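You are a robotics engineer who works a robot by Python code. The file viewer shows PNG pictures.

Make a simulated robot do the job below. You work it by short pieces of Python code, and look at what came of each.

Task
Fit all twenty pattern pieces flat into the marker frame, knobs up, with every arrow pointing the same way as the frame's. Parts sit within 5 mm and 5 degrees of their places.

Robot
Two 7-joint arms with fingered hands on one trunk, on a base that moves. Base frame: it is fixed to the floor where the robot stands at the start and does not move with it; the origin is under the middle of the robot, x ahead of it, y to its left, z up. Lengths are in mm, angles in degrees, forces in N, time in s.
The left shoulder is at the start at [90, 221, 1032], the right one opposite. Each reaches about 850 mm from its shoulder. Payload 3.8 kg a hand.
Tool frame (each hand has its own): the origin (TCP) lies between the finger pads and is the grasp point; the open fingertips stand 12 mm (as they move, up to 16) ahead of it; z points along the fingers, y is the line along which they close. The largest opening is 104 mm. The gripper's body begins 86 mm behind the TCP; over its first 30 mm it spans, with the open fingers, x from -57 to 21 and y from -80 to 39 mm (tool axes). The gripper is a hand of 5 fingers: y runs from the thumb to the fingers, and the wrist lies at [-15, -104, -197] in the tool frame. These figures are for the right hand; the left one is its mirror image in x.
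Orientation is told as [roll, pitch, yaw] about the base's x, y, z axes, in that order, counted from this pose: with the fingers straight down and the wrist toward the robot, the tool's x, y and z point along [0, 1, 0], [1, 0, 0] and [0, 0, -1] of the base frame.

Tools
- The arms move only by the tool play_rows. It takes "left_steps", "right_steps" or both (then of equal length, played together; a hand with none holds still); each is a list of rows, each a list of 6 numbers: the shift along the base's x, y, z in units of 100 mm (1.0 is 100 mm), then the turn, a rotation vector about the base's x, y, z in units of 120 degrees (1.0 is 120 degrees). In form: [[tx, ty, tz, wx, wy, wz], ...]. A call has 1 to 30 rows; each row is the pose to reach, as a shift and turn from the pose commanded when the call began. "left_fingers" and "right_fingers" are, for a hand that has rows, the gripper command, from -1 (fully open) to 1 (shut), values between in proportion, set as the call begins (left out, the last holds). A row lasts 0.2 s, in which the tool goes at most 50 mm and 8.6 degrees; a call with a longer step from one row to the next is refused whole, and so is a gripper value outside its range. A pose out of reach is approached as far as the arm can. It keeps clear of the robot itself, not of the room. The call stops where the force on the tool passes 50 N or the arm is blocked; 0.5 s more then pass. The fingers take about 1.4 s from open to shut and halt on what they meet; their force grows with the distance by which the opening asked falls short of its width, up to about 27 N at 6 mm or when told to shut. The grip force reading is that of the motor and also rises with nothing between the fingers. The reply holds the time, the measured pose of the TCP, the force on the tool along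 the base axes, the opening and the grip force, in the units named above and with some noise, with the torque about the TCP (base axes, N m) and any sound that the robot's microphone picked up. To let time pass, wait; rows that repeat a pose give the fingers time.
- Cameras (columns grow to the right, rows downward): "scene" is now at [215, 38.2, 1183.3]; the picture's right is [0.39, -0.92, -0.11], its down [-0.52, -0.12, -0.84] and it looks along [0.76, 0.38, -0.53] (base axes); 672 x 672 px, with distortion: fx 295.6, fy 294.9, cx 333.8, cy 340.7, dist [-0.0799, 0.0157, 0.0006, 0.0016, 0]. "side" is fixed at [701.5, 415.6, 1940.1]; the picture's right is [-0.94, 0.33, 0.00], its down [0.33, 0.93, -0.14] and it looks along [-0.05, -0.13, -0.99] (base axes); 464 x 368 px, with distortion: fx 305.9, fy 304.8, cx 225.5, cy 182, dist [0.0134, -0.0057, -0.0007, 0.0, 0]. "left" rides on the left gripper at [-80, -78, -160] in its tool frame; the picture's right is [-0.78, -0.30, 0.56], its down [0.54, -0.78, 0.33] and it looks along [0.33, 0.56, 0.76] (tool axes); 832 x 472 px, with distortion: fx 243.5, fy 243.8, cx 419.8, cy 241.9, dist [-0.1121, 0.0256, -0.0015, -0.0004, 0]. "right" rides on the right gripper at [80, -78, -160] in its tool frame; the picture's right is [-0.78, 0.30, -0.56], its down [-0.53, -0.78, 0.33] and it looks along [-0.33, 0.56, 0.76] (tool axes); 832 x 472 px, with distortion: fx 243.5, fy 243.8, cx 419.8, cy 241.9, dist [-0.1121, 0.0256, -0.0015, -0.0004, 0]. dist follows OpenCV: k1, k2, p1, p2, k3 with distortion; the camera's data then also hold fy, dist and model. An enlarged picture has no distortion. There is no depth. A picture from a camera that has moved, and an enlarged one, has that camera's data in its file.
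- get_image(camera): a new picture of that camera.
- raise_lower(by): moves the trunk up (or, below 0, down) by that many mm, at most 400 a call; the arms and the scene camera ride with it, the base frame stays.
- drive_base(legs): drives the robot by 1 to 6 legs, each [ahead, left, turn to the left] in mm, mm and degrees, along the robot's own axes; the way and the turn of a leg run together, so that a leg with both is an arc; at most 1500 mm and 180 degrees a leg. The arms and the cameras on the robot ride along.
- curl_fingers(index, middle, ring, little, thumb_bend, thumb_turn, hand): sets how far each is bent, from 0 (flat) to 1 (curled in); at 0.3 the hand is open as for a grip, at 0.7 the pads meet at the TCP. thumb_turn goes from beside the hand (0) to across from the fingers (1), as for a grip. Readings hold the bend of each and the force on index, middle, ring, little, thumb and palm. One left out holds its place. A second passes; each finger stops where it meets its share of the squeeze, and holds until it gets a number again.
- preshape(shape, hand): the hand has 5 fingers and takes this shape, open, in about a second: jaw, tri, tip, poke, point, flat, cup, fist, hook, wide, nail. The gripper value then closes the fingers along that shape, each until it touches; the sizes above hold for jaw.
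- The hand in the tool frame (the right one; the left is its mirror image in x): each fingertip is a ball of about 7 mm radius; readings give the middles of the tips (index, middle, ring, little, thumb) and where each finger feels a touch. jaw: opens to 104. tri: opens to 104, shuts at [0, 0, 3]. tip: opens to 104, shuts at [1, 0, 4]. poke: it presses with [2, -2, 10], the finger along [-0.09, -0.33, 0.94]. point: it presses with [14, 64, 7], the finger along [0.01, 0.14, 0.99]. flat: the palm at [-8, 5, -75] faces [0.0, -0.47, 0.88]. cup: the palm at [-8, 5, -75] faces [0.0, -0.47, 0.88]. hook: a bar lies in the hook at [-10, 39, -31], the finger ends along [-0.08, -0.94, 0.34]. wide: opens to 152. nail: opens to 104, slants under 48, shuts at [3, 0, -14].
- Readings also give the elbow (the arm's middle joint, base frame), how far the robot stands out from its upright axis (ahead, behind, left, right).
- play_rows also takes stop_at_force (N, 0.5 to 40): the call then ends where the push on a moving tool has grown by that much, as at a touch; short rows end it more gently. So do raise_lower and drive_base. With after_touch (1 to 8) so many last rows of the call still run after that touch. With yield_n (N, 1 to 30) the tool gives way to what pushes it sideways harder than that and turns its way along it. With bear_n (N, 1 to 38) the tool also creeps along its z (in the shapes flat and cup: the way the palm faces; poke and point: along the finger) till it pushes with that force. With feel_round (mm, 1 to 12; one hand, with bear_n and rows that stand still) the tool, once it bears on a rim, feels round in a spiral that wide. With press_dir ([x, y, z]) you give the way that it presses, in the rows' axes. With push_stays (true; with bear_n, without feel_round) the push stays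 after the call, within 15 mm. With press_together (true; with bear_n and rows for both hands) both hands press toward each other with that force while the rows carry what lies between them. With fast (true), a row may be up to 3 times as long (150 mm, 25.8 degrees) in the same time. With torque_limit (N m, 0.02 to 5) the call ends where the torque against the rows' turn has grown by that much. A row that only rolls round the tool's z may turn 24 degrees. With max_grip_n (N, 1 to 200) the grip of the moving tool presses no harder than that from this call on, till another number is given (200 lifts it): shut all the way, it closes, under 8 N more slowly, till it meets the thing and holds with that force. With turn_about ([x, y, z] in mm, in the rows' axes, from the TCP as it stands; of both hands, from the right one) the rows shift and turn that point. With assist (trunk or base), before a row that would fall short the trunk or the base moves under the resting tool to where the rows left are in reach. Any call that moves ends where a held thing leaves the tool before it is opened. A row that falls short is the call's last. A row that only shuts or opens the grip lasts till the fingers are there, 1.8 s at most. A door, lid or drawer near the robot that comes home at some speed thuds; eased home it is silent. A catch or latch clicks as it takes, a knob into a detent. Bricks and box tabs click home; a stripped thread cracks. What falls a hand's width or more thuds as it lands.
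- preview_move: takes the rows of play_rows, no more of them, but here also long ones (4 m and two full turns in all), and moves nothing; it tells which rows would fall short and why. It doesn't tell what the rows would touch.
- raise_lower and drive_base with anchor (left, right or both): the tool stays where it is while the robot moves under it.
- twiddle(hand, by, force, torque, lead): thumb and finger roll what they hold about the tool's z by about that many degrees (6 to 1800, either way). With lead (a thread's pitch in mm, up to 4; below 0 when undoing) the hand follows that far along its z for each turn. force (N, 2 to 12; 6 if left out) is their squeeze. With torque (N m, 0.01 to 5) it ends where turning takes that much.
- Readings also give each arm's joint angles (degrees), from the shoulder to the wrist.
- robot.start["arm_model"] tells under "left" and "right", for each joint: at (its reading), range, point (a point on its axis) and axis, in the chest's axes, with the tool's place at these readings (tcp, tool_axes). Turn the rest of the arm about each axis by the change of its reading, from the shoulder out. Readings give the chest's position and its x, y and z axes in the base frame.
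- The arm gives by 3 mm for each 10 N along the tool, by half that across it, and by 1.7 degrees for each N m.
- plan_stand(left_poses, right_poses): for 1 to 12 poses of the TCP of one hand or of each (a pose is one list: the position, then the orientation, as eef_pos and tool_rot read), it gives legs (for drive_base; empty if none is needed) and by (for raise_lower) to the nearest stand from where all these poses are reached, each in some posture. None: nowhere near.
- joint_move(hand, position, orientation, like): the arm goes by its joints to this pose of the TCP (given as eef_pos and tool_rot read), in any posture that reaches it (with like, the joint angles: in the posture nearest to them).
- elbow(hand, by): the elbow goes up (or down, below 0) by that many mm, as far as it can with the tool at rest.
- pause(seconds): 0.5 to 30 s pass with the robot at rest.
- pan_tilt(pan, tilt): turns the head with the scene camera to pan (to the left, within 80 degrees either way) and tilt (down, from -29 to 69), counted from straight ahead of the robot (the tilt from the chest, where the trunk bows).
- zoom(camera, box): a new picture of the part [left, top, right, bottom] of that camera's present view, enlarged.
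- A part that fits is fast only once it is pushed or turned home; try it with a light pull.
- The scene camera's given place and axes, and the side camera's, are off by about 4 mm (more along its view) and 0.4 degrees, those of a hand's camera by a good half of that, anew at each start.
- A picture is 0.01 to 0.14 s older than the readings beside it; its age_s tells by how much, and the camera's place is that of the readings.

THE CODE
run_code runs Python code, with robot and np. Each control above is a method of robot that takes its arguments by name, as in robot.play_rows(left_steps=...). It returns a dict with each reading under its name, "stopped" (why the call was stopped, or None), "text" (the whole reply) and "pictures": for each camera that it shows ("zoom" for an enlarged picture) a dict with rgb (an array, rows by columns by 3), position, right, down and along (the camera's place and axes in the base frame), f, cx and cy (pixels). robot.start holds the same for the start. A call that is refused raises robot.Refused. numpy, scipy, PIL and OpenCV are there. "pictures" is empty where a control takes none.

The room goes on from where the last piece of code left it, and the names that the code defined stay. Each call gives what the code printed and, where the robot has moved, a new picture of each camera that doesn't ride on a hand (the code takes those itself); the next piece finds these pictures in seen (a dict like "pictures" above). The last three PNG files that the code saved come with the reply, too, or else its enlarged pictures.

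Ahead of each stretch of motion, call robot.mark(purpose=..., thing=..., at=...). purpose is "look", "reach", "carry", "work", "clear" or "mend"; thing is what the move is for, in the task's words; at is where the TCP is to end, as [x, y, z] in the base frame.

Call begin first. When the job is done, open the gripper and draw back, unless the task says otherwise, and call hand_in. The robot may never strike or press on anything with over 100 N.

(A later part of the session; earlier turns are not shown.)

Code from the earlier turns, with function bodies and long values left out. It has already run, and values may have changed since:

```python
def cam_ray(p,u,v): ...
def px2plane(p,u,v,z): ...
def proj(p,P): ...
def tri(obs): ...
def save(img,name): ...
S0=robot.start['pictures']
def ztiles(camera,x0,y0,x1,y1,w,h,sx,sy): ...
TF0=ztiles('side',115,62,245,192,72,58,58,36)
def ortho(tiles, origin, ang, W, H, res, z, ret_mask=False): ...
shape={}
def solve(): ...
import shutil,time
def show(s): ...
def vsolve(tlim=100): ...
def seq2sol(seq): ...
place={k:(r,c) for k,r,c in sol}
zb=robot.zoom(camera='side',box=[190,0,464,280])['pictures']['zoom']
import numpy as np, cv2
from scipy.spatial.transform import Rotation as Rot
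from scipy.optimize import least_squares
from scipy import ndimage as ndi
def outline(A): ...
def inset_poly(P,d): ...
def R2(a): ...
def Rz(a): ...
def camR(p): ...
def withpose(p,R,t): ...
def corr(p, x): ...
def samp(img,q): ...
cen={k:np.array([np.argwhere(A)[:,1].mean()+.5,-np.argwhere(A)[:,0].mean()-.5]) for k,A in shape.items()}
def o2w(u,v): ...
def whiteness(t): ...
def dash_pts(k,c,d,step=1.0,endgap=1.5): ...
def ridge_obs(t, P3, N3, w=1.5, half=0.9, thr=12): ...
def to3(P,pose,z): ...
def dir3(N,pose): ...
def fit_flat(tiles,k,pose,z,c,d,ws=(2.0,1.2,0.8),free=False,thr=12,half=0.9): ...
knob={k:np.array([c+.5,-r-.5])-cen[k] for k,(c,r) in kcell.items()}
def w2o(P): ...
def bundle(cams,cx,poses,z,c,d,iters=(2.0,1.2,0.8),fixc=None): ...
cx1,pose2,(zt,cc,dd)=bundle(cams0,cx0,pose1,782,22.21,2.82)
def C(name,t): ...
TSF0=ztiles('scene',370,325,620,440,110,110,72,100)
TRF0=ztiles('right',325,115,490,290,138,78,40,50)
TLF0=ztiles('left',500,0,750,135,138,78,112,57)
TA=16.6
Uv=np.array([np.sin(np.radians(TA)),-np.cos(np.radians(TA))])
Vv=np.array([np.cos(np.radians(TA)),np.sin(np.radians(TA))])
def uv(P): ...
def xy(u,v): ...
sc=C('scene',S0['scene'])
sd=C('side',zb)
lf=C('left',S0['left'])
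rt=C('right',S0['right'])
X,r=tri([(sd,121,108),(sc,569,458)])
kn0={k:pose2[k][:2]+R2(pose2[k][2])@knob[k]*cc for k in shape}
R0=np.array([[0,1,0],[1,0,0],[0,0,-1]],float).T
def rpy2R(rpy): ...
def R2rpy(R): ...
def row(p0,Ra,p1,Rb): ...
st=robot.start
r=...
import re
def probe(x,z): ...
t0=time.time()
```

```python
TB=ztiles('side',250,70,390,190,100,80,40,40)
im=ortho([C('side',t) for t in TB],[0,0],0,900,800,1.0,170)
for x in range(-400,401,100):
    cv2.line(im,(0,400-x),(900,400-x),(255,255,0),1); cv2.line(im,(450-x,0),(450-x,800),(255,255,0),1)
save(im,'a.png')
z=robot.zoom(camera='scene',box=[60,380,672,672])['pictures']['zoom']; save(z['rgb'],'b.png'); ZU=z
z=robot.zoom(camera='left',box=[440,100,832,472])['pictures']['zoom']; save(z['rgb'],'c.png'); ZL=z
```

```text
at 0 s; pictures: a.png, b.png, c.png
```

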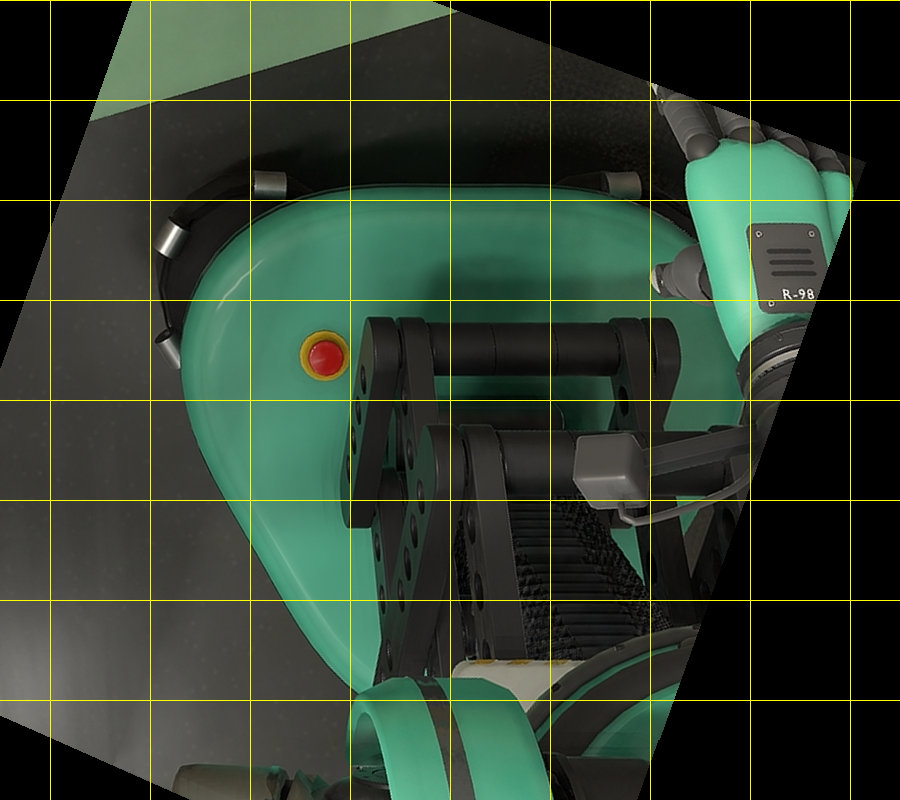

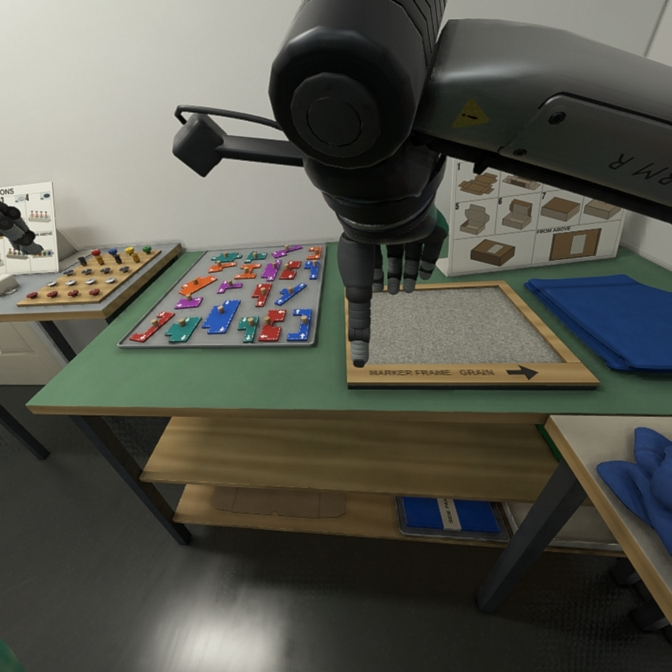

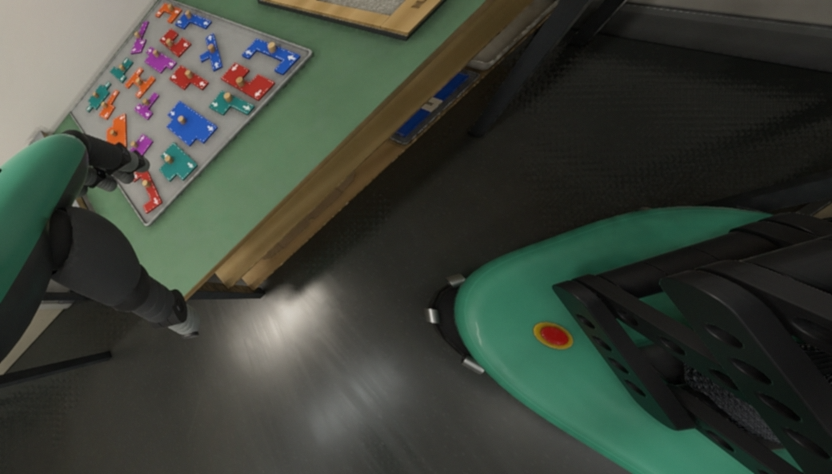

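```python
zu=C('scene',ZU); zl=C('left',ZL)
print('left leg foot',uv(px2plane(zu,188,545,0)),uv(px2plane(zl,263,294,0)))
print('side table leg foot',uv(px2plane(zu,[478,492],[606,612],0)),uv(px2plane(zl,478,134,0)))
def line_tri(c1,a1,b1,c2,a2,b2):
    out=[]
    n2=np.cross(cam_ray(c2,*a2)[0],cam_ray(c2,*b2)[0])
    for q in (a1,b1):
        d=cam_ray(c1,*q)[0]; t=((c2['position']-c1['position'])@n2)/(d@n2); X=c1['position']+t*d; out.append(np.r_[uv(X),X[2]].round(0))
    return out
for a,b in (((140,477),(226,283)),((173,520),(248,287))):
    X,r=tri([(zu,*a),(zl,*b)]); print('shelf corner',uv(X),X[2],r)
s0=C('side',S0['side'])
print('card foot',uv(px2plane(s0,[108,125],[158,143],779)), uv(px2plane(sc,[476,628],[324,309],779)))
X,r=tri([(s0,1,39),(rt,611,141)]); print(uv(X),X[2],r)
X,r=tri([(s0,49,125),(rt,541,58)]); print(uv(X),X[2],r)
lib3=r'''
class Arm:
    def __init__(s,m):
        s.at=np.array(m['at']); s.rng=np.array(m['range']); s.pt=np.array(m['point']); a=np.array(m['axis']); s.ax=a/np.linalg.norm(a,axis=1,keepdims=True)
        s.tcp=np.array(m['tcp']); R=np.array(m['tool_axes']).T; u,_,vt=np.linalg.svd(R); s.R=u@vt
        s.K=[np.array([[0,-w[2],w[1]],[w[2],0,-w[0]],[-w[1],w[0],0]]) for w in s.ax]
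    def fk(s,q,full=False):
        R=np.eye(3); t=np.zeros(3); pts=[];axs=[]
        d=np.radians(q-s.at)
        for i in range(7):
            pts.append(R@s.pt[i]+t); axs.append(R@s.ax[i])
            Ri=np.eye(3)+np.sin(d[i])*s.K[i]+(1-np.cos(d[i]))*s.K[i]@s.K[i]
            t=R@(s.pt[i]-Ri@s.pt[i])+t; R=R@Ri
        p=R@s.tcp+t; Rt=R@s.R
        return (p,Rt,np.array(pts),np.array(axs)) if full else (p,Rt)
    def jac(s,q):
        p,R,pts,axs=s.fk(q,True)
        J=np.vstack([np.cross(axs,p-pts).T,axs.T*200]); return p,R,J,pts
    def ik(s,p,R,q0,it=60):
        q=np.array(q0,float)
        for _ in range(it):
            pp,RR,J,pts=s.jac(q)
            e=np.r_[p-pp,200*Rot.from_matrix(R@RR.T).as_rotvec()]
            n=np.linalg.norm(e)
            if n<0.05: return q,True
            if n>80: e*=80/n
            q=q+np.degrees(J.T@np.linalg.solve(J@J.T+100*np.eye(6),e))
        return q,False
'''
open('lib3.py','w').write(lib3); exec(lib3)
AL=Arm(st['arm_model']['left']); AR=Arm(st['arm_model']['right'])
for A in (AL,AR):
    p,R,pts,axs=A.fk(np.zeros(7),True); print(p.round(1),'\n',R.round(3),'\n',pts.round(1),'\n',axs.round(3))
```

```text
left leg foot [[-542.68372484  549.1295418 ]] [[-554.56847386  553.11685773]]
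side table leg foot [[336.46068438 475.19973789]
 [367.96180284 466.50721654]] [[344.80964516 474.73216374]]
shelf corner [-538.80132748  567.72268859] 417.9112225079762 [np.float64(5.707467319872975), np.float64(5.707467319873089)]
shelf corner [-557.79955184  577.34916191] 129.2425014975871 [np.float64(6.28132759654438), np.float64(6.281327596544366)]
card foot [[ 271.13980801 1005.77560147]
 [ 282.17980978  919.61479399]] [[284.24695697 920.65001482]
 [700.55156503 964.04115825]]
[ 656.34440357 1007.69974349] 1071.0100982183255 [np.float64(2.973088134270606), np.float64(2.9730881342705393)]
[ 324.92275924 1040.4412184 ] 1069.9107652672458 [np.float64(11.828945939100123), np.float64(11.828945939099937)]
[   4.5  206.1 -840.3] 
 [[-0.     0.799 -0.602]
 [ 1.     0.     0.   ]
 [ 0.    -0.602 -0.799]] 
 [[ 3.970e+01  1.519e+02  2.000e-01]
 [ 3.970e+01  2.209e+02  2.000e-01]
 [ 3.970e+01  2.209e+02 -8.740e+01]
 [ 6.930e+01  2.210e+02 -2.919e+02]
 [ 3.980e+01  2.210e+02 -3.968e+02]
 [ 3.980e+01  2.211e+02 -6.199e+02]
 [ 3.980e+01  2.210e+02 -6.748e+02]] 
 [[ 0. -1. -0.]
 [ 1.  0.  0.]
 [-0. -0.  1.]
 [ 0. -1. -0.]
 [-0. -0.  1.]
 [ 0. -1. -0.]
 [-0. -0.  1.]]
[   4.6 -206.3 -840.3] 
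 [[-0.     0.799 -0.602]
 [ 1.     0.     0.   ]
 [ 0.    -0.602 -0.799]] 
 [[ 3.970e+01 -1.522e+02  2.000e-01]
 [ 3.970e+01 -2.213e+02  2.000e-01]
 [ 3.970e+01 -2.213e+02 -8.730e+01]
 [ 6.940e+01 -2.212e+02 -2.918e+02]
 [ 3.980e+01 -2.213e+02 -3.968e+02]
 [ 3.990e+01 -2.213e+02 -6.198e+02]
 [ 3.990e+01 -2.212e+02 -6.749e+02]] 
 [[ 0. -1. -0.]
 [-1.  0. -0.]
 [ 0.  0. -1.]
 [-0. -1. -0.]
 [ 0.  0. -1.]
 [ 0. -1. -0.]
 [ 0.  0. -1.]]
at 0 s; pictures: none, as the robot has not moved
```

```python
lib4=r'''
class SRS:
    def __init__(s,A,side):
        s.A=A; s.sg=-1 if side=='right' else 1
        p,R,pts,axs=A.fk(np.zeros(7),True)
        s.S=pts[1].copy(); s.E0=pts[3]-s.S; s.F0=pts[5]-pts[3]; s.E0[1]=0; s.F0[1]=0; s.Rt0=R; s.w=R.T@(pts[5]-p)
        s.q4=np.linspace(12,150,300); s.d4=np.array([np.linalg.norm(s.E0+Rot.from_euler('y',-q,degrees=True).apply(s.F0)) for q in s.q4])
    def solve(s,p,R,sw):
        # chest axes. sw array of swivel angles (0 = elbow toward -z of chest, + = outward)
        W=p+R@s.w-s.S; d=np.linalg.norm(W)
        if d>s.d4[0] or d<s.d4[-1]: return None
        q4=np.interp(-d,-s.d4,s.q4); R4=Rot.from_euler('y',-q4,degrees=True).as_matrix()
        W0=s.E0+R4@s.F0; a0=W0/np.linalg.norm(W0); b0=s.E0-a0*(a0@s.E0); b0/=np.linalg.norm(b0); B0=np.array([a0,b0,np.cross(a0,b0)]).T
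        a=W/d; dn=np.array([0,0,-1.]); dn=dn-a*(a@dn); dn/=np.linalg.norm(dn); o=np.cross(a,dn)*s.sg
        t=np.radians(sw)[:,None]; b=np.cos(t)*dn+np.sin(t)*o
        B=np.stack([np.tile(a,(len(sw),1)),b,np.cross(a,b)],-1); Rs=B@B0.T
        e=Rot.from_matrix(Rs).as_euler('YXZ',degrees=True)
        e2=np.c_[e[:,0]+180,180-e[:,1],e[:,2]+180]
        Rw=np.transpose(Rs@R4,(0,2,1))@(R@s.Rt0.T)
        w=Rot.from_matrix(Rw).as_euler('ZYZ',degrees=True); w2=np.c_[w[:,0]+180,-w[:,1],w[:,2]+180]
        out=[]
        for ee in (e,e2):
            for ww in (w,w2):
                q=np.c_[-ee[:,0],s.sg*ee[:,1],s.sg*ee[:,2],np.full(len(sw),q4),s.sg*ww[:,0],-ww[:,1],s.sg*ww[:,2]]
                out.append((q+180)%360-180)
        return np.array(out),s.S+Rs@s.E0,d
'''
open('lib4.py','w').write(lib4); exec(lib4)
SR=SRS(AR,'right'); SL=SRS(AL,'left')
def chest(b,by=0):
    # b=(x,y,heading)
    px=np.interp(by,[-100,-50,0],[105,82,54.9]); pit=np.interp(by,[-100,-50,0],[28,22,16.4])
    Rc=Rz(b[2])@Rot.from_euler('y',pit,degrees=True).as_matrix()
    return np.array([b[0],b[1],0])+Rz(b[2])@[px,0,1042.9+by],Rc
pc,Rc=chest([0,0,0])
for yaw in (-120,-90,-45,0,45,90,135):
    p=np.array([600,-221,802.]); R=rpy2R([0,0,yaw])
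    Q,E,d=SR.solve(Rc.T@(p-pc),Rc.T@R,np.array([70.]))
    print(yaw,Q[0,0].round(0),Q[1,0,4:].round(0),(pc+Rc@E[0]).round(0),np.abs(AR.fk(Q[0,0])[0]-Rc.T@(p-pc)).max().round(1))
Q,E,d=SR.solve(AR.tcp,AR.R,np.arange(0,130,10.)); print(Q[1].round(0),Q[0].round(0))
```

```text
-120 [  90.   22.  -66.   65.   51. -132.  150.] [-129.  132.  -30.] [ 366. -303.  962.] 0.1
-90 [  85.   29.  -65.   83.   39. -127.  125.] [-141.  127.  -55.] [ 348. -338.  945.] 0.1
-45 [  77.   43.  -60.  104.   33. -106.   89.] [-147.  106.  -91.] [ 303. -400.  932.] 0.1
0 [ 71.  56. -53. 110.  47. -76.  47.] [-133.   76. -133.] [ 252. -450.  940.] 0.2
45 [ 75.  59. -55.  98.  83. -63. -13.] [-97.  63. 167.] [ 248. -458.  955.] 0.2
90 [ 87.  48. -64.  73. 108. -82. -69.] [-72.  82. 111.] [ 301. -420.  971.] 0.2
135 [  95.   29.  -69.   45.  105. -111. -114.] [-75. 111.  66.] [ 359. -336.  988.] 0.1
[[  55.  -50.  -28.  105.  129.  122. -173.]
 [  60.  -42.  -30.  105.  139.  128. -167.]
 [  66.  -35.  -32.  105.  151.  132. -159.]
 [  71.  -28.  -35.  105.  164.  135. -149.]
 [  77.  -21.  -38.  105.  178.  136. -138.]
 [  82.  -15.  -42.  105. -168.  135. -128.]
 [  88.   -9.  -46.  105. -154.  133. -118.]
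 [  94.   -4.  -51.  105. -142.  129. -110.]
 [ 101.    1.  -56.  105. -131.  124. -103.]
 [ 108.    6.  -62.  105. -122.  118.  -98.]
 [ 116.    9.  -69.  105. -114.  111.  -94.]
 [ 124.   12.  -76.  105. -106.  104.  -91.]
 [ 132.   13.  -83.  105.  -99.   97.  -89.]] [[  55.  -50.  -28.  105.  -51. -122.    7.]
 [  60.  -42.  -30.  105.  -41. -128.   13.]
 [  66.  -35.  -32.  105.  -29. -132.   21.]
 [  71.  -28.  -35.  105.  -16. -135.   31.]
 [  77.  -21.  -38.  105.   -2. -136.   42.]
 [  82.  -15.  -42.  105.   12. -135.   52.]
 [  88.   -9.  -46.  105.   26. -133.   62.]
 [  94.   -4.  -51.  105.   38. -129.   70.]
 [ 101.    1.  -56.  105.   49. -124.   77.]
 [ 108.    6.  -62.  105.   58. -118.   82.]
 [ 116.    9.  -69.  105.   66. -111.   86.]
 [ 124.   12.  -76.  105.   74. -104.   89.]
 [ 132.   13.  -83.  105.   81.  -97.   91.]]
at 0 s; pictures: none, as the robot has not moved
```

```python
lib5=r'''
def woodness(t):
    if '_c' not in t:
        im=t['rgb'].astype(np.float32); t['_c']=cv2.GaussianBlur(im[...,0]-im[...,2],(0,0),0.7)
    return t['_c']
def edge_obs(t,img,P3,N3,w=2.0,thr=4,sign=1):
    ds=0.1; s=np.arange(-w-.5,w+.5+1e-6,ds)
    q0=proj(t,P3); h,wd=t['rgb'].shape[:2]
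    dep=(P3-np.array(t['position']))@np.array(t['along'])
    idx=np.nonzero((q0[:,0]>10)&(q0[:,0]<wd-11)&(q0[:,1]>10)&(q0[:,1]<h-11)&(dep>0))[0]
    if len(idx)==0: return idx,np.zeros(0),np.zeros(0)
    q=proj(t,(P3[idx,None]+s[None,:,None]*N3[idx,None]).reshape(-1,3)).reshape(len(idx),len(s),2)
    G=sign*ndi.gaussian_filter1d(samp(img,q),2.0,axis=1,order=1,mode='nearest')/ds
    j=G[:,5:-5].argmax(1)+5; r=np.arange(len(j)); a,b,c=G[r,j-1],G[r,j],G[r,j+1]
    off=s[j]+ds*np.clip(0.5*(a-c)/np.minimum(a-2*b+c,-1e-6),-1,1); good=(b>thr)&(j>5)&(j<len(s)-6)
    return idx[good],off[good],b[good]
'''
open('lib5.py','w').write(lib5); exec(lib5)
# frame top height from the lettering / arrow
def zmatch(Ta,Tb,ctr,W,H,zs):
    out=[]
    for z in zs:
        a=ortho(Ta,ctr,16.6,W,H,0.25,z).astype(np.float32).mean(2); b=ortho(Tb,ctr,16.6,W,H,0.25,z).astype(np.float32).mean(2)
        win=cv2.createHanningWindow(a.shape[::-1],cv2.CV_32F)
        (dx,dy),rr=cv2.phaseCorrelate(cv2.GaussianBlur(a-a.mean(),(0,0),1),cv2.GaussianBlur(b-b.mean(),(0,0),1),win); out.append((z,round(dx*.25,2),round(dy*.25,2),round(rr,2)))
    return out
CF={n:[C(n,t) for t in T] for n,T in (('side',TF0),('scene',TSF0),('right',TRF0),('left',TLF0))}
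for n in ('scene','right','left'):
    print(n,'text',zmatch(CF['side'],CF[n],xy(150,576),130,28,[795,797]))
    print(n,'felt',zmatch(CF['side'],CF[n],xy(150,740),80,80,[789,791]))
Fp=np.r_[738.,0,16.6-90]
def frame_edges(W,H):
    P=[];N=[];E=[]
    for e,(a,b,n) in enumerate((((-W/2,-H/2),(W/2,-H/2),(0,-1)),((W/2,-H/2),(W/2,H/2),(1,0)),((W/2,H/2),(-W/2,H/2),(0,1)),((-W/2,H/2),(-W/2,-H/2),(-1,0)))):
        a=np.array(a);b=np.array(b); s=np.arange(5,np.linalg.norm(b-a)-5,2.)/np.linalg.norm(b-a)
        P.append(a+s[:,None]*(b-a)); N.append(np.tile(n,(len(s),1))); E.append(np.full(len(s),e))
    return np.concatenate(P),np.concatenate(N).astype(float),np.concatenate(E)
Fp=np.r_[np.array([738.,0])+(337.5-349.5)*.6*Uv-(269.5-283)*.6*Vv,16.65-90]
P,N,E=frame_edges(331.5,243.1)
for n in CF:
    res={e:[] for e in range(4)}
    for t in CF[n]:
        t.pop('_w',None)
        idx,off,s_=edge_obs(t,whiteness(t),to3(P,Fp,797),dir3(N,Fp),w=2.0,thr=10)
        for i,o in zip(idx,off): res[E[i]].append((P[i]@np.array([-N[i][1],N[i][0]]),o))
    for e in range(4):
        a=np.array(res[e])
        if len(a)>10:
            r=least_squares(lambda x:a[:,1]-x[0]-x[1]*a[:,0],[0,0],loss='cauchy',f_scale=.1)
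            print(n,e,len(a),round(r.x[0],2),round(-np.degrees(r.x[1]),3),np.median(np.abs(r.fun)).round(3))
print(Fp)
```

```text
scene text [(795, -0.1, -1.74, 1.21), (797, -0.13, 0.47, 1.23)]
scene felt [(789, -0.01, -0.43, 1.15), (791, -0.03, 2.43, 1.09)]
right text [(795, 0.35, -0.9, 1.19), (797, -0.11, 0.36, 1.2)]
right felt [(789, 0.06, -0.45, 1.13), (791, -0.39, 1.45, 1.06)]
left text [(795, 1.12, -1.0, 1.15), (797, -0.36, 0.33, 1.17)]
left felt [(789, 0.11, -0.08, 0.99), (791, -1.23, 1.52, 1.04)]
side 0 241 0.3 -0.083 0.054
side 1 169 -0.08 0.024 0.076
side 2 230 0.54 -0.005 0.082
side 3 169 0.84 -0.025 0.045
scene 0 142 1.55 -0.118 0.062
scene 1 177 -0.71 -0.033 0.071
scene 2 149 -1.25 -0.118 0.128
right 0 285 1.07 -0.089 0.034
right 1 23 -0.66 -0.065 0.138
right 2 412 -0.41 -0.008 0.093
right 3 193 0.74 -0.053 0.017
left 0 185 1.01 -0.028 0.062
left 2 174 -0.71 -0.049 0.087
left 3 110 1.22 -0.038 0.051
[743.70545661   9.21399831 -73.35      ]
at 0 s; pictures: none, as the robot has not moved
```

```python
Fp=np.r_[Fp[:2]+R2(Fp[2])@[-0.46,0.12],Fp[2]-0.03]; print(Fp,uv(Fp[:2]))
def local_target(k): 
    r,c=place[k]; return (np.array([c-7.5,5.5-r])+cen[k])*cc
def target(k): return np.r_[Fp[:2]+R2(Fp[2])@local_target(k),Fp[2]]
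kn1={k:target(k)[:2]+R2(Fp[2])@knob[k]*cc for k in shape}
dlt={k:(Fp[2]-pose2[k][2]+180)%360-180 for k in shape}
SW=np.arange(40,131,10.)
def score(S,pc,Rc,p,yaw):
    r=S.solve(Rc.T@(np.array(p)-pc),Rc.T@rpy2R([0,0,yaw]),SW)
    if r is None: return -99,None
    Q,E,d=r; Q=Q[0]
    if Q[0,5]>0: Q=r[0][1]
    ez=(pc+E@Rc.T)[:,2]; rng=S.A.rng
    m=np.minimum(Q-rng[:,0],rng[:,1]-Q); m[:,3]=np.minimum(Q[:,3]-30,144-Q[:,3])
    m=np.minimum(m.min(1),(ez-880)/2)-np.abs(SW-75)*0.1
    i=m.argmax(); return m[i],(Q[i],SW[i],ez[i],d)
YW=np.arange(-220,221,10.)
def evalstand(S,u,v,h,by=0,ks=None):
    pc,Rc=chest(np.r_[xy(u,v),TA+h],by); out={}
    for k in (ks or shape):
        a=np.array([score(S,pc,Rc,np.r_[kn0[k],802],TA+y)[0] for y in YW[4:-4]])
        best=(-99,None,None)
        for D in ([dlt[k]] if abs(dlt[k])<140 else [dlt[k],dlt[k]-360*np.sign(dlt[k])]):
            for i in np.argsort(-a):
                y=YW[4:-4][i]
                if a[i]<=best[0]: break
                if abs(y+D)>190: continue
                s=min(a[i],score(S,pc,Rc,np.r_[kn1[k],808],TA+y+D)[0])
                if s>best[0]: best=(s,y,D)
        out[k]=best
    return out
t0=time.time()
for S,nm,stands in ((SR,'R',[(-400,290,0),(-380,270,15),(-400,245,30),(-340,245,30),(-300,225,45)]),(SL,'L',[(-20,290,0),(-20,245,-30)])):
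    for s_ in stands:
        o=evalstand(S,*s_); print(nm,s_,' '.join('%d:%d'%(k,b[0]) for k,b in o.items()),round(time.time()-t0))
```

```text
[743.68862406   9.68909479 -73.38      ] [203.1779106  715.46165848]
R (-400, 290, 0) 1:-99 2:-10 3:-99 4:1 5:-3 6:39 7:31 8:44 9:28 10:23 11:28 12:25 13:18 14:32 15:17 16:18 17:18 18:14 19:30 20:28 1
R (-380, 270, 15) 1:-9 2:7 3:-3 4:16 5:-1 6:27 7:30 8:33 9:19 10:19 11:21 12:15 13:16 14:24 15:14 16:17 17:19 18:9 19:28 20:21 2
R (-400, 245, 30) 1:-6 2:6 3:9 4:19 5:5 6:21 7:23 8:27 9:18 10:18 11:17 12:16 13:14 14:16 15:9 16:17 17:18 18:1 19:10 20:16 4
R (-340, 245, 30) 1:-10 2:9 3:13 4:18 5:0 6:20 7:22 8:26 9:17 10:14 11:15 12:14 13:14 14:17 15:12 16:14 17:18 18:6 19:21 20:15 5
R (-300, 225, 45) 1:-5 2:7 3:13 4:14 5:1 6:16 7:20 8:18 9:14 10:15 11:12 12:14 13:14 14:15 15:8 16:11 17:13 18:0 19:14 20:15 6
L (-20, 290, 0) 1:-99 2:-99 3:-99 4:-99 5:19 6:0 7:7 8:4 9:32 10:41 11:12 12:24 13:34 14:3 15:17 16:21 17:13 18:31 19:-18 20:2 6
L (-20, 245, -30) 1:6 2:27 3:5 4:33 5:36 6:41 7:22 8:45 9:45 10:32 11:26 12:33 13:28 14:26 15:20 16:15 17:18 18:21 19:9 20:15 7
at 0 s; pictures: none, as the robot has not moved
```

```python
def vmax(h): 
    h=np.radians(abs(h)); return 545-(112*np.cos(h)+180*np.sin(h)+120)
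for by in (0,-50):
  for h in (0,-15,-30,-45):
    for u in (-20,-70,-120,-170):
        o=evalstand(SL,u,vmax(h),h,by); print('L',by,h,u,round(vmax(h)),' '.join('%d:%d'%(k,b[0]) for k,b in o.items()))
```

```text
L 0 0 -20 313 1:-3 2:-99 3:-99 4:10 5:24 6:1 7:11 8:7 9:33 10:40 11:15 12:22 13:34 14:2 15:16 16:17 17:13 18:31 19:-13 20:2
L 0 0 -70 313 1:5 2:-99 3:-99 4:-2 5:18 6:-10 7:5 8:-6 9:23 10:34 11:10 12:13 13:30 14:-8 15:10 16:18 17:5 18:26 19:-99 20:-8
L 0 0 -120 313 1:4 2:-99 3:-99 4:-99 5:9 6:-99 7:-5 8:-99 9:13 10:27 11:3 12:4 13:25 14:-21 15:0 16:15 17:-6 18:16 19:-99 20:-20
L 0 0 -170 313 1:-6 2:-99 3:-99 4:-99 5:-1 6:-99 7:-24 8:-99 9:2 10:18 11:-8 12:-5 13:15 14:-99 15:-11 16:12 17:-24 18:5 19:-99 20:-99
L 0 -15 -20 270 1:1 2:8 3:-6 4:21 5:36 6:23 7:24 8:29 9:48 10:45 11:26 12:33 13:34 14:23 15:24 16:16 17:18 18:27 19:8 20:8
L 0 -15 -70 270 1:10 2:-3 3:-11 4:14 5:34 6:12 7:19 8:18 9:44 10:40 11:25 12:26 13:39 14:13 15:24 16:19 17:16 18:30 19:-4 20:8
L 0 -15 -120 270 1:14 2:-99 3:-99 4:2 5:27 6:-1 7:16 8:3 9:35 10:37 11:19 12:22 13:39 14:2 15:19 16:19 17:14 18:32 19:-99 20:1
L 0 -15 -170 270 1:13 2:-99 3:-99 4:-99 5:20 6:-99 7:4 8:-99 9:25 10:33 11:13 12:14 13:35 14:-13 15:11 16:19 17:4 18:28 19:-99 20:-12
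L 0 -30 -20 238 1:0 2:23 3:1 4:30 5:35 6:40 7:23 8:47 9:44 10:34 11:27 12:34 13:27 14:26 15:21 16:16 17:19 18:22 19:8 20:16
L 0 -30 -70 238 1:11 2:18 3:-1 4:26 5:40 6:36 7:21 8:40 9:50 10:35 11:28 12:36 13:33 14:25 15:23 16:14 17:16 18:24 19:9 20:9
L 0 -30 -120 238 1:18 2:0 3:0 4:19 5:40 6:26 7:24 8:31 9:51 10:33 11:30 12:33 13:39 14:27 15:26 16:17 17:19 18:28 19:3 20:11
L 0 -30 -170 238 1:21 2:-99 3:-5 4:10 5:35 6:12 7:24 8:10 9:45 10:34 11:28 12:26 13:44 14:15 15:28 16:18 17:18 18:30 19:-99 20:12
L 0 -45 -20 219 1:-12 2:28 3:4 4:37 5:29 6:33 7:16 8:37 9:38 10:25 11:17 12:22 13:19 14:17 15:15 16:15 17:14 18:15 19:7 20:14
L 0 -45 -70 219 1:8 2:28 3:4 4:35 5:35 6:33 7:21 8:40 9:44 10:22 11:22 12:26 13:25 14:18 15:18 16:11 17:15 18:16 19:9 20:13
L 0 -45 -120 219 1:17 2:23 3:4 4:31 5:38 6:39 7:23 8:42 9:47 10:22 11:23 12:29 13:31 14:20 15:17 16:13 17:16 18:21 19:9 20:10
L 0 -45 -170 219 1:23 2:9 3:5 4:26 5:37 6:39 7:23 8:31 9:51 10:22 11:27 12:32 13:37 14:22 15:19 16:15 17:16 18:23 19:7 20:7
L -50 0 -20 313 1:17 2:-7 3:-2 4:18 5:25 6:1 7:15 8:7 9:32 10:38 11:15 12:18 13:29 14:0 15:13 16:15 17:8 18:25 19:-11 20:-1
L -50 0 -70 313 1:17 2:-24 3:-4 4:8 5:19 6:-10 7:8 8:-4 9:22 10:32 11:9 12:10 13:28 14:-9 15:9 16:11 17:4 18:24 19:-99 20:-10
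L -50 0 -120 313 1:10 2:-99 3:-10 4:-5 5:9 6:-30 7:2 8:-25 9:12 10:25 11:3 12:1 13:22 14:-22 15:-1 16:13 17:-6 18:16 19:-99 20:-22
L -50 0 -170 313 1:3 2:-99 3:-99 4:-99 5:0 6:-99 7:-9 8:-99 9:2 10:17 11:-8 12:-8 13:12 14:-99 15:-12 16:9 17:-21 18:6 19:-99 20:-43
L -50 -15 -20 270 1:17 2:14 3:1 4:33 5:38 6:24 7:23 8:31 9:44 10:33 11:25 12:30 13:28 14:22 15:21 16:11 17:15 18:22 19:7 20:6
L -50 -15 -70 270 1:24 2:5 3:0 4:28 5:33 6:14 7:22 8:21 9:43 10:35 11:24 12:23 13:34 14:13 15:20 16:13 17:13 18:24 19:0 20:4
L -50 -15 -120 270 1:26 2:-16 3:-1 4:19 5:26 6:1 7:19 8:8 9:35 10:32 11:18 12:19 13:36 14:2 15:16 16:15 17:11 18:25 19:-99 20:1
L -50 -15 -170 270 1:22 2:-99 3:-3 4:5 5:20 6:-99 7:10 8:-99 9:25 10:29 11:13 12:13 13:31 14:-11 15:11 16:13 17:5 18:27 19:-99 20:-11
L -50 -30 -20 238 1:14 2:33 3:6 4:40 5:32 6:37 7:22 8:41 9:40 10:20 11:19 12:27 13:22 14:19 15:12 16:9 17:14 18:16 19:6 20:11
L -50 -30 -70 238 1:22 2:27 3:5 4:37 5:37 6:38 7:23 8:41 9:43 10:21 11:23 12:24 13:29 14:18 15:17 16:10 17:12 18:19 19:6 20:8
L -50 -30 -120 238 1:28 2:17 3:3 4:32 5:35 6:29 7:25 8:35 9:45 10:25 11:27 12:30 13:33 14:16 15:21 16:12 17:10 18:21 19:6 20:8
L -50 -30 -170 238 1:31 2:-4 3:2 4:25 5:33 6:17 7:26 8:23 9:48 10:24 11:24 12:24 13:38 14:17 15:21 16:11 17:14 18:24 19:-99 20:9
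L -50 -45 -20 219 1:2 2:32 3:3 4:40 5:22 6:22 7:17 8:28 9:32 10:16 11:14 12:17 13:13 14:12 15:11 16:10 17:10 18:10 19:6 20:9
L -50 -45 -70 219 1:15 2:34 3:7 4:42 5:25 6:26 7:20 8:27 9:31 10:16 11:16 12:15 13:18 14:12 15:13 16:9 17:10 18:9 19:5 20:9
L -50 -45 -120 219 1:23 2:28 3:8 4:40 5:26 6:25 7:24 8:29 9:41 10:15 11:19 12:15 13:26 14:12 15:13 16:10 17:11 18:12 19:6 20:9
L -50 -45 -170 219 1:29 2:23 3:7 4:36 5:29 6:32 7:23 8:36 9:42 10:16 11:19 12:21 13:28 14:15 15:11 16:11 17:12 18:18 19:1 20:4
at 0 s; pictures: none, as the robot has not moved
```

```python
lib6=r'''
from scipy.spatial.transform import Slerp
def pose_of(r,hand='left'): return np.array(r[hand+'_eef_pos'],float),rpy2R(r[hand+'_tool_rot'])
def rows_from(p0,Ra,poses):
    return [[float(x) for x in row(p0,Ra,p,R)] for p,R in poses]
def timed(P,RV,vmax=42.,wmax=7.6,ramp=2.5,endslow=0.35):
    # P dense positions, RV list of dense rotations; returns indices (fractional) sampled per row with easing
    dp=np.linalg.norm(np.diff(P,axis=0),axis=1); dr=np.degrees((RV[1:]*RV[:-1].inv()).magnitude())
    s=np.r_[0,np.cumsum(np.maximum(np.maximum(dp/vmax,dr/wmax),1e-6))]; L=s[-1]
    n=int(np.ceil(L+ramp*0.6))
    while True:
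        i=np.arange(n)+0.5; v=np.minimum(1,np.minimum((i+0.5)/ramp,(n-i+endslow)/ramp))
        if v.sum()>=L: break
        n+=1
    t=np.cumsum(v)/v.sum()*L
    x=np.interp(t,s,np.arange(len(s)))
    Pi=np.stack([np.interp(x,np.arange(len(s)),P[:,j]) for j in range(3)],1)
    Ri=Slerp(np.arange(len(s)),RV)(np.clip(x,0,len(s)-1)).as_matrix()
    return list(zip(Pi,Ri))
def line(p0,Ra,p1,Rb,**k):
    u=np.linspace(0,1,100); P=np.array(p0)+u[:,None]*(np.array(p1)-np.array(p0))
    return timed(P,Slerp([0,1],Rot.from_matrix([Ra,Rb]))(u),**k)
def brief(r,hand='left'):
    print('stopped',r.get('stopped'),'t',r.get('time_s'))
    for k in ('eef_pos','tool_rot','contact_force','gripper_width','gripper_force','joint angles','elbow'): print('  ',k,r.get(hand+'_'+k))
'''
open('lib6.py','w').write(lib6); exec(lib6)
p0,Ra=pose_of(st,'right')
ps=line(p0,Ra,[300,-330,1060],rpy2R([0,0,-45]))
rr=rows_from(p0,Ra,ps); print(len(rr))
print(robot.preview_move(right_steps=rr)['text'])
pc,Rc=chest([0,0,0])
Q,E,d=SR.solve(Rc.T@(ps[-1][0]-pc),Rc.T@ps[-1][1],np.arange(40,130,10.)); print(Q[1].round(0),(pc+E@Rc.T).round(0))
print(uv(px2plane(s0,[410,430,440,464],[30,100,130,110],0)))
```

```text
13
right hand would fall short: row 5, 6, 7, 8, 9, 10, 11, 12, 13 (row 5: the arm would meet the robot's body; short by 18.0 mm and 2.0 degrees; another posture of the arm reaches the last pose; with assist the robot looks for a place from which the rows are in reach)
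right fingertips at the last pose, as now bent (base frame): [[344.0, -367.0, 1057.0], [333.0, -380.0, 1056.0], [321.0, -392.0, 1060.0], [309.0, -401.0, 1079.0], [257.0, -289.0, 1058.0]]
[[  87.   79.   -7.  142.  -82.  139.  -89.]
 [ 137.   88.  -59.  142.  -79.  131.  -92.]
 [-112.   81. -171.  142.  -76.  122.  -94.]
 [-108.   71. -177.  142.  -73.  113.  -97.]
 [-108.   61. -180.  142.  -69.  105. -100.]
 [-108.   52.  178.  142.  -66.   96. -103.]
 [-109.   42.  177.  142.  -61.   88. -107.]
 [-110.   32.  175.  142.  -56.   81. -112.]
 [-111.   22.  174.  142.  -51.   74. -117.]] [[ 158. -507. 1040.]
 [ 115. -512. 1062.]
 [  72. -509. 1086.]
 [  32. -497. 1111.]
 [  -6. -478. 1135.]
 [ -39. -451. 1159.]
 [ -67. -417. 1180.]
 [ -89. -378. 1200.]
 [-104. -335. 1217.]]
[[  112.98393571 -1011.87894077]
 [ -347.28296101  -788.26127772]
 [ -541.14254227  -703.82539152]
 [ -532.05479934  -921.65943861]]
at 0 s; pictures: scene, side
```

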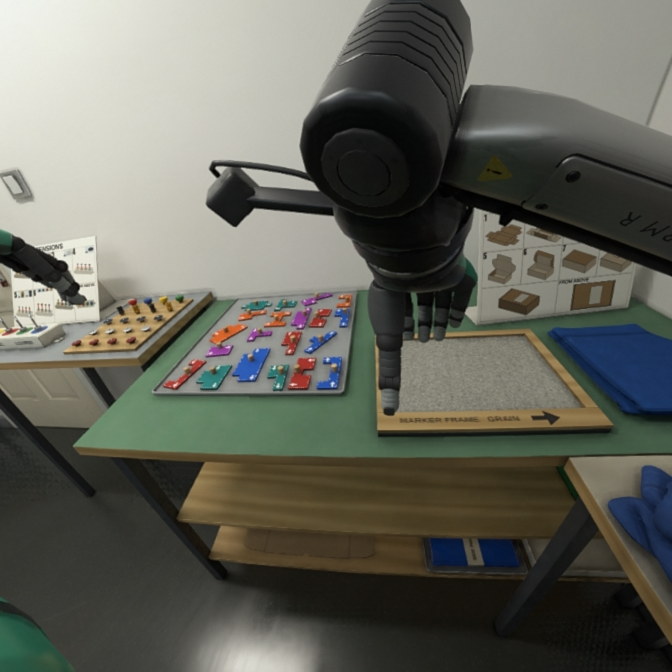

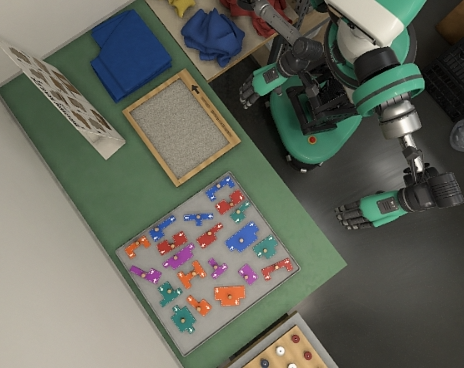

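```python
for tgt,yaw in (([450,-330,1007],-20),([430,-380,1007],-30),([480,-300,1007],0),([480,-330,1007],-10)):
    ps=line(p0,Ra,tgt,rpy2R([0,0,yaw])); rr=rows_from(p0,Ra,ps)
    print(tgt,yaw,len(rr),robot.preview_move(right_steps=rr)['text'].split('\n')[0])
    Q,E,d=SR.solve(Rc.T@(ps[-1][0]-pc),Rc.T@ps[-1][1],np.arange(60,101,20.)); print(Q[1].round(0),(pc+E@Rc.T).round(0))
```

```text
[450, -330, 1007] -20 12 every row is in reach
[[  70.   78.  -15.  130. -106.  107. -123.]
 [-154.   81. -158.  130.  -95.   90. -120.]
 [-141.   63. -177.  130.  -85.   73. -120.]] [[ 163. -506. 1015.]
 [ 111. -508. 1091.]
 [  68. -480. 1168.]]
[430, -380, 1007] -30 13 every row is in reach
[[  16.   85.   37.  130. -105.  106. -121.]
 [-120.   75.  166.  130.  -94.   89. -118.]
 [-130.   56.  169.  130.  -84.   72. -118.]] [[ 117. -514. 1025.]
 [  66. -505. 1102.]
 [  29. -468. 1178.]]
[480, -300, 1007] 0 11 every row is in reach
[[  78.   76.  -26.  124. -101.   97. -140.]
 [ 180.   81. -134.  124.  -90.   80. -139.]
 [-151.   64. -170.  124.  -78.   64. -140.]] [[ 180. -501. 1016.]
 [ 132. -506. 1091.]
 [  94. -481. 1168.]]
[480, -330, 1007] -10 12 every row is in reach
[[  76.   78.  -24.  124. -104.   99. -135.]
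 [-167.   80. -149.  124.  -93.   83. -132.]
 [-148.   63. -174.  124.  -82.   66. -133.]] [[ 169. -505. 1019.]
 [ 122. -507. 1094.]
 [  85. -479. 1171.]]
at 0 s; pictures: scene, side
```

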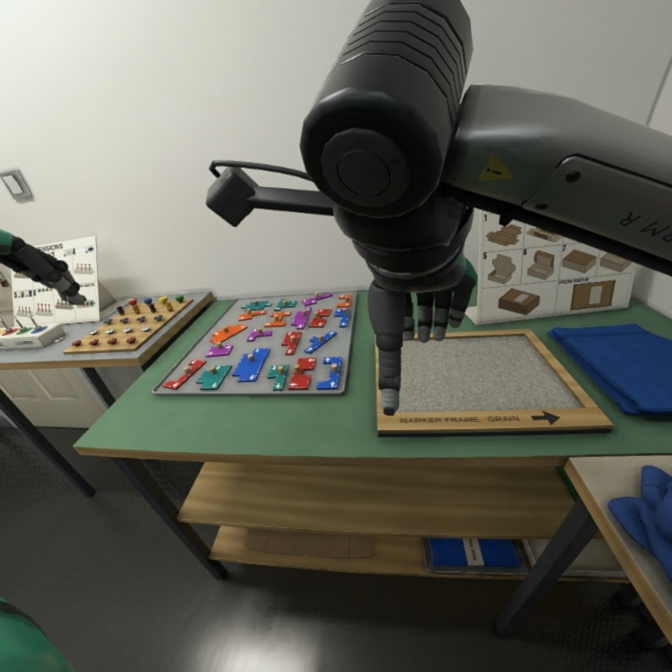

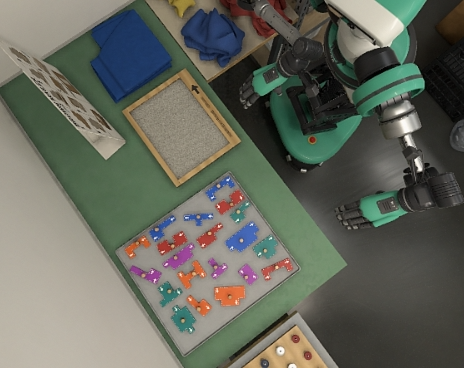

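```python
def arc_leg(b0,b1):
    th=b1[2]-b0[2]; D=R2(-b0[2])@(np.array(b1[:2])-np.array(b0[:2])); h=np.radians(th)/2
    v=R2(-th/2)@D/(np.sinc(h/np.pi)); return [float(v[0]),float(v[1]),float(th)]
b1=np.r_[xy(-100,220),TA-38]
leg=arc_leg(st['robot x, y, heading'],b1); print(leg,b1)
tl=b1[:2]+R2(b1[2])@(np.array(st['left_eef_pos'][:2])-[-2.2,1.0])
robot.mark(purpose='reach',thing='pattern pieces',at=[float(tl[0]),float(tl[1]),1084.])
r=robot.drive_base(legs=[leg]); print(r['text'])
robot.mark(purpose='look',thing='room for the idle right arm',at=r['right_eef_pos'])
r=robot.pan_tilt(pan=-62,tilt=17); last=r
```

```text
[152.86524813311226, 190.2946600739564, -21.4] [182.26212964 158.68369828 -21.4       ]
time_s: 2.3
left_eef_pos: [677.3, 502.4, 1083.7]
left_tool_rot: [-0.1, 0.1, -21.0]
left_contact_force: [0.2, 0.2, -0.5]
left_ft_torque: [-0.07, 0.01, 0.01]
left_gripper_width: 103.7
left_gripper_force: 0.1
left_shape: jaw
left_bend: [0.3, 0.3, 0.3, 0.3, 0.3, 0.97]
left_finger forces: [0.0, 0.1, 0.0, 0.1, 0.0, 0.0]
left_fingertips: [[-5.5, 57.1, 3.3], [10.6, 59.7, 4.3], [27.5, 60.1, -0.5], [42.6, 57.3, -19.4], [-0.3, -59.2, 1.8]]
left_joint angles: [-5.9, 75.7, 84.3, 109.9, 91.3, -115.2, 6.3]
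left_elbow: [440.0, 611.5, 990.9]
right_eef_pos: [644.4, 77.5, 1006.2]
right_tool_rot: [0.0, 0.1, -20.8]
right_contact_force: [0.4, -0.8, 0.6]
right_ft_torque: [0.0, -0.02, -0.02]
right_gripper_width: 103.8
right_gripper_force: 0.0
right_shape: jaw
right_bend: [0.3, 0.3, 0.3, 0.3, 0.3, 0.97]
right_finger forces: [0.0, 0.1, 0.0, 0.0, 0.1, 0.1]
right_fingertips: [[6.4, 57.9, 2.2], [-10.5, 57.9, 4.4], [-27.5, 58.5, 0.5], [-43.1, 56.9, -19.1], [-0.5, -59.2, 2.4]]
right_joint angles: [113.2, 7.9, -66.6, 104.8, -116.5, 113.4, -95.0]
right_elbow: [459.5, -192.3, 1079.8]
trunk travel left (down, up): [-125.0, 331.0]
robot x, y, heading: [187.4, 159.6, -20.9]
stands out: [532.0, 362.0, 565.0, 322.0]
chest position: [237.1, 142.7, 1042.8]
chest axes: [[0.8958, -0.3427, -0.2832], [0.3571, 0.9341, -0.0007], [0.2647, -0.1005, 0.9591]]
head pan, tilt: [23.7, 16.8]
at 4 s; pictures: scene, side
```

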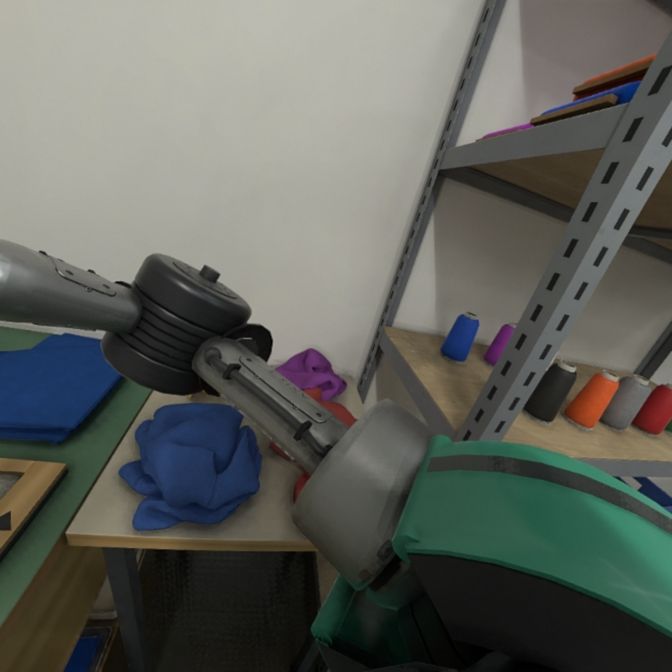

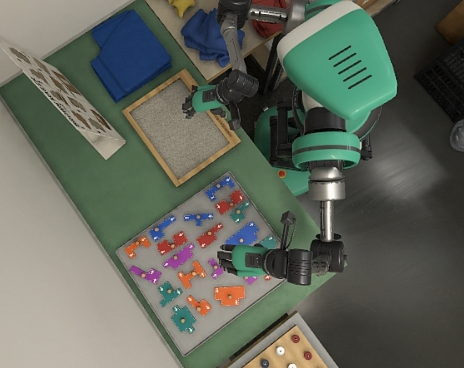

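```python
sc2=C('scene',seen['scene']); print(sc2['position'],uv(sc2['position']))
sd=C('side',zb)
def az(c,u,v):
    d=cam_ray(c,u,v)[0]; return uv(c['position']),uv(d)/np.linalg.norm(d[:2]),d[2]/np.linalg.norm(d[:2])
for q in ((458,438),(490,438),(620,125),(650,140),(440,165),(382,328)): print(q,az(sc2,*q))
for q in ((240,35),(252,35),(245,5),(258,5)): print(q,az(sd,*q))
def inter(a,b):
    t=np.linalg.solve(np.array([a[1],-b[1]]).T,b[0]-a[0]); return a[0]+t[0]*a[1]
print(inter(az(sc2,458,438),az(sd,240,35)),inter(az(sc2,490,438),az(sd,252,35)))
save(cv2.resize(zb['rgb'][:110,170:330],None,fx=5,fy=5,interpolation=cv2.INTER_CUBIC),'a.png')
print(uv(last['right_elbow']),uv(last['right_eef_pos']),uv(last['robot x, y, heading']))
```

```text
[ 321.63956804   22.81317334 1197.8730715 ] [ 70.02630408 314.75191714]
(458, 438) (array([ 70.02630408, 314.75191714]), array([ 0.68888463, -0.724871  ]), np.float64(-0.6126382168811022))
(490, 438) (array([ 70.02630408, 314.75191714]), array([ 0.6245156 , -0.78101233]), np.float64(-0.5459885824422485))
(620, 125) (array([ 70.02630408, 314.75191714]), array([ 0.69203797, -0.7218611 ]), np.float64(0.3618031986850248))
(650, 140) (array([ 70.02630408, 314.75191714]), array([ 0.64081393, -0.76769624]), np.float64(0.33687115081047836))
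(440, 165) (array([ 70.02630408, 314.75191714]), array([ 0.91082017, -0.41280336]), np.float64(0.19278779118738168))
(382, 328) (array([ 70.02630408, 314.75191714]), array([ 0.91373217, -0.40631703]), np.float64(-0.3386828398184476))
(240, 35) (array([-201.38941813,  793.09155206]), array([ 0.55026966, -0.83498701]), np.float64(-1.3477187690108203))
(252, 35) (array([-201.38941813,  793.09155206]), array([ 0.51665438, -0.85619405]), np.float64(-1.3267445360693781))
(245, 5) (array([-201.38941813,  793.09155206]), array([ 0.56540012, -0.82481677]), np.float64(-1.2047956779403728))
(258, 5) (array([-201.38941813,  793.09155206]), array([ 0.53262593, -0.84635077]), np.float64(-1.1872697476033192))
[212.96061802 164.35091348] [140.24867368 226.93259453]
[313.48130347 385.0916675 ] [110.7020089  638.06670123] [-99.30432483 224.84087945]
at 4 s; pictures: a.png
```

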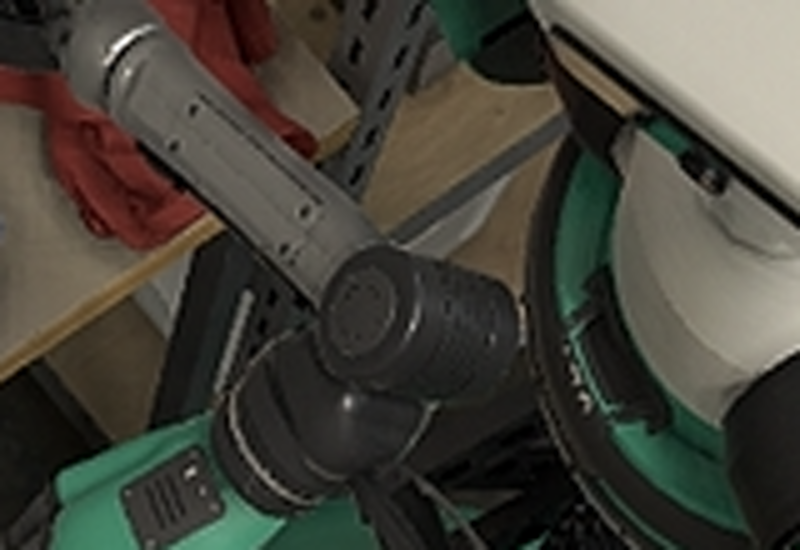

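```python
print(uv(px2plane(sd,242,24,778)))
def chest_of(r): 
    R=np.array(r['chest axes']).T; u,_,vt=np.linalg.svd(R); return np.array(r['chest position']),u@vt
pc,Rc=chest_of(last)
p0,Ra=pose_of(last,'right')
tgt=np.r_[xy(570,650),1007]
ps=line(p0,Ra,tgt,rpy2R([0,0,TA-50])); rr=rows_from(p0,Ra,ps)
print(len(rr),robot.preview_move(right_steps=rr)['text'],tgt)
for p,R in ps[::2]+ps[-1:]:
    Q,E,d=SR.solve(Rc.T@(p-pc),Rc.T@R,np.arange(60,121,20.)); Ew=pc+E@Rc.T; print(uv(p).round(0),np.c_[uv(Ew),Ew[:,2]].round(0).tolist(),Q[1,2].round(0))
```

```text
[[299.17273382  44.29698523]]
13 every row is in reach
right fingertips at the last pose, as now bent (base frame): [[837.0, -387.0, 1005.0], [829.0, -402.0, 1004.0], [819.0, -416.0, 1008.0], [809.0, -427.0, 1027.0], [736.0, -328.0, 1006.0]] [ 785.75204282 -360.54642863 1007.        ]
[127. 638.] [[258.0, 417.0, 963.0], [305.0, 397.0, 1023.0], [329.0, 369.0, 1093.0], [325.0, 337.0, 1164.0]] [ 116.   12.  -70.  105. -113.  109.  -95.]
[200. 640.] [[308.0, 387.0, 970.0], [348.0, 358.0, 1031.0], [363.0, 326.0, 1102.0], [350.0, 295.0, 1173.0]] [ 119.   23.  -74.  105. -111.  103. -101.]
[282. 643.] [[351.0, 348.0, 982.0], [380.0, 314.0, 1045.0], [384.0, 282.0, 1114.0], [362.0, 257.0, 1183.0]] [ 123.   32.  -81.  102. -108.   94. -108.]
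[363. 645.] [[379.0, 313.0, 1000.0], [397.0, 279.0, 1060.0], [392.0, 253.0, 1127.0], [365.0, 237.0, 1191.0]] [ 128.   37.  -90.   94. -105.   86. -116.]
[445. 647.] [[392.0, 291.0, 1020.0], [402.0, 262.0, 1075.0], [392.0, 242.0, 1135.0], [365.0, 235.0, 1192.0]] [ 132.   39.  -98.   83. -101.   78. -126.]
[526. 649.] [[394.0, 288.0, 1044.0], [398.0, 266.0, 1089.0], [387.0, 254.0, 1138.0], [364.0, 254.0, 1183.0]] [ 132.   36. -104.   67.  -96.   72. -137.]
[570. 650.] [[388.0, 297.0, 1060.0], [390.0, 280.0, 1097.0], [381.0, 272.0, 1135.0], [363.0, 274.0, 1171.0]] [ 131.   33. -105.   55.  -93.   70. -145.]
[570. 650.] [[388.0, 297.0, 1060.0], [390.0, 280.0, 1097.0], [381.0, 272.0, 1135.0], [363.0, 274.0, 1171.0]] [ 131.   33. -105.   55.  -93.   70. -145.]
at 4 s; pictures: scene, side
```

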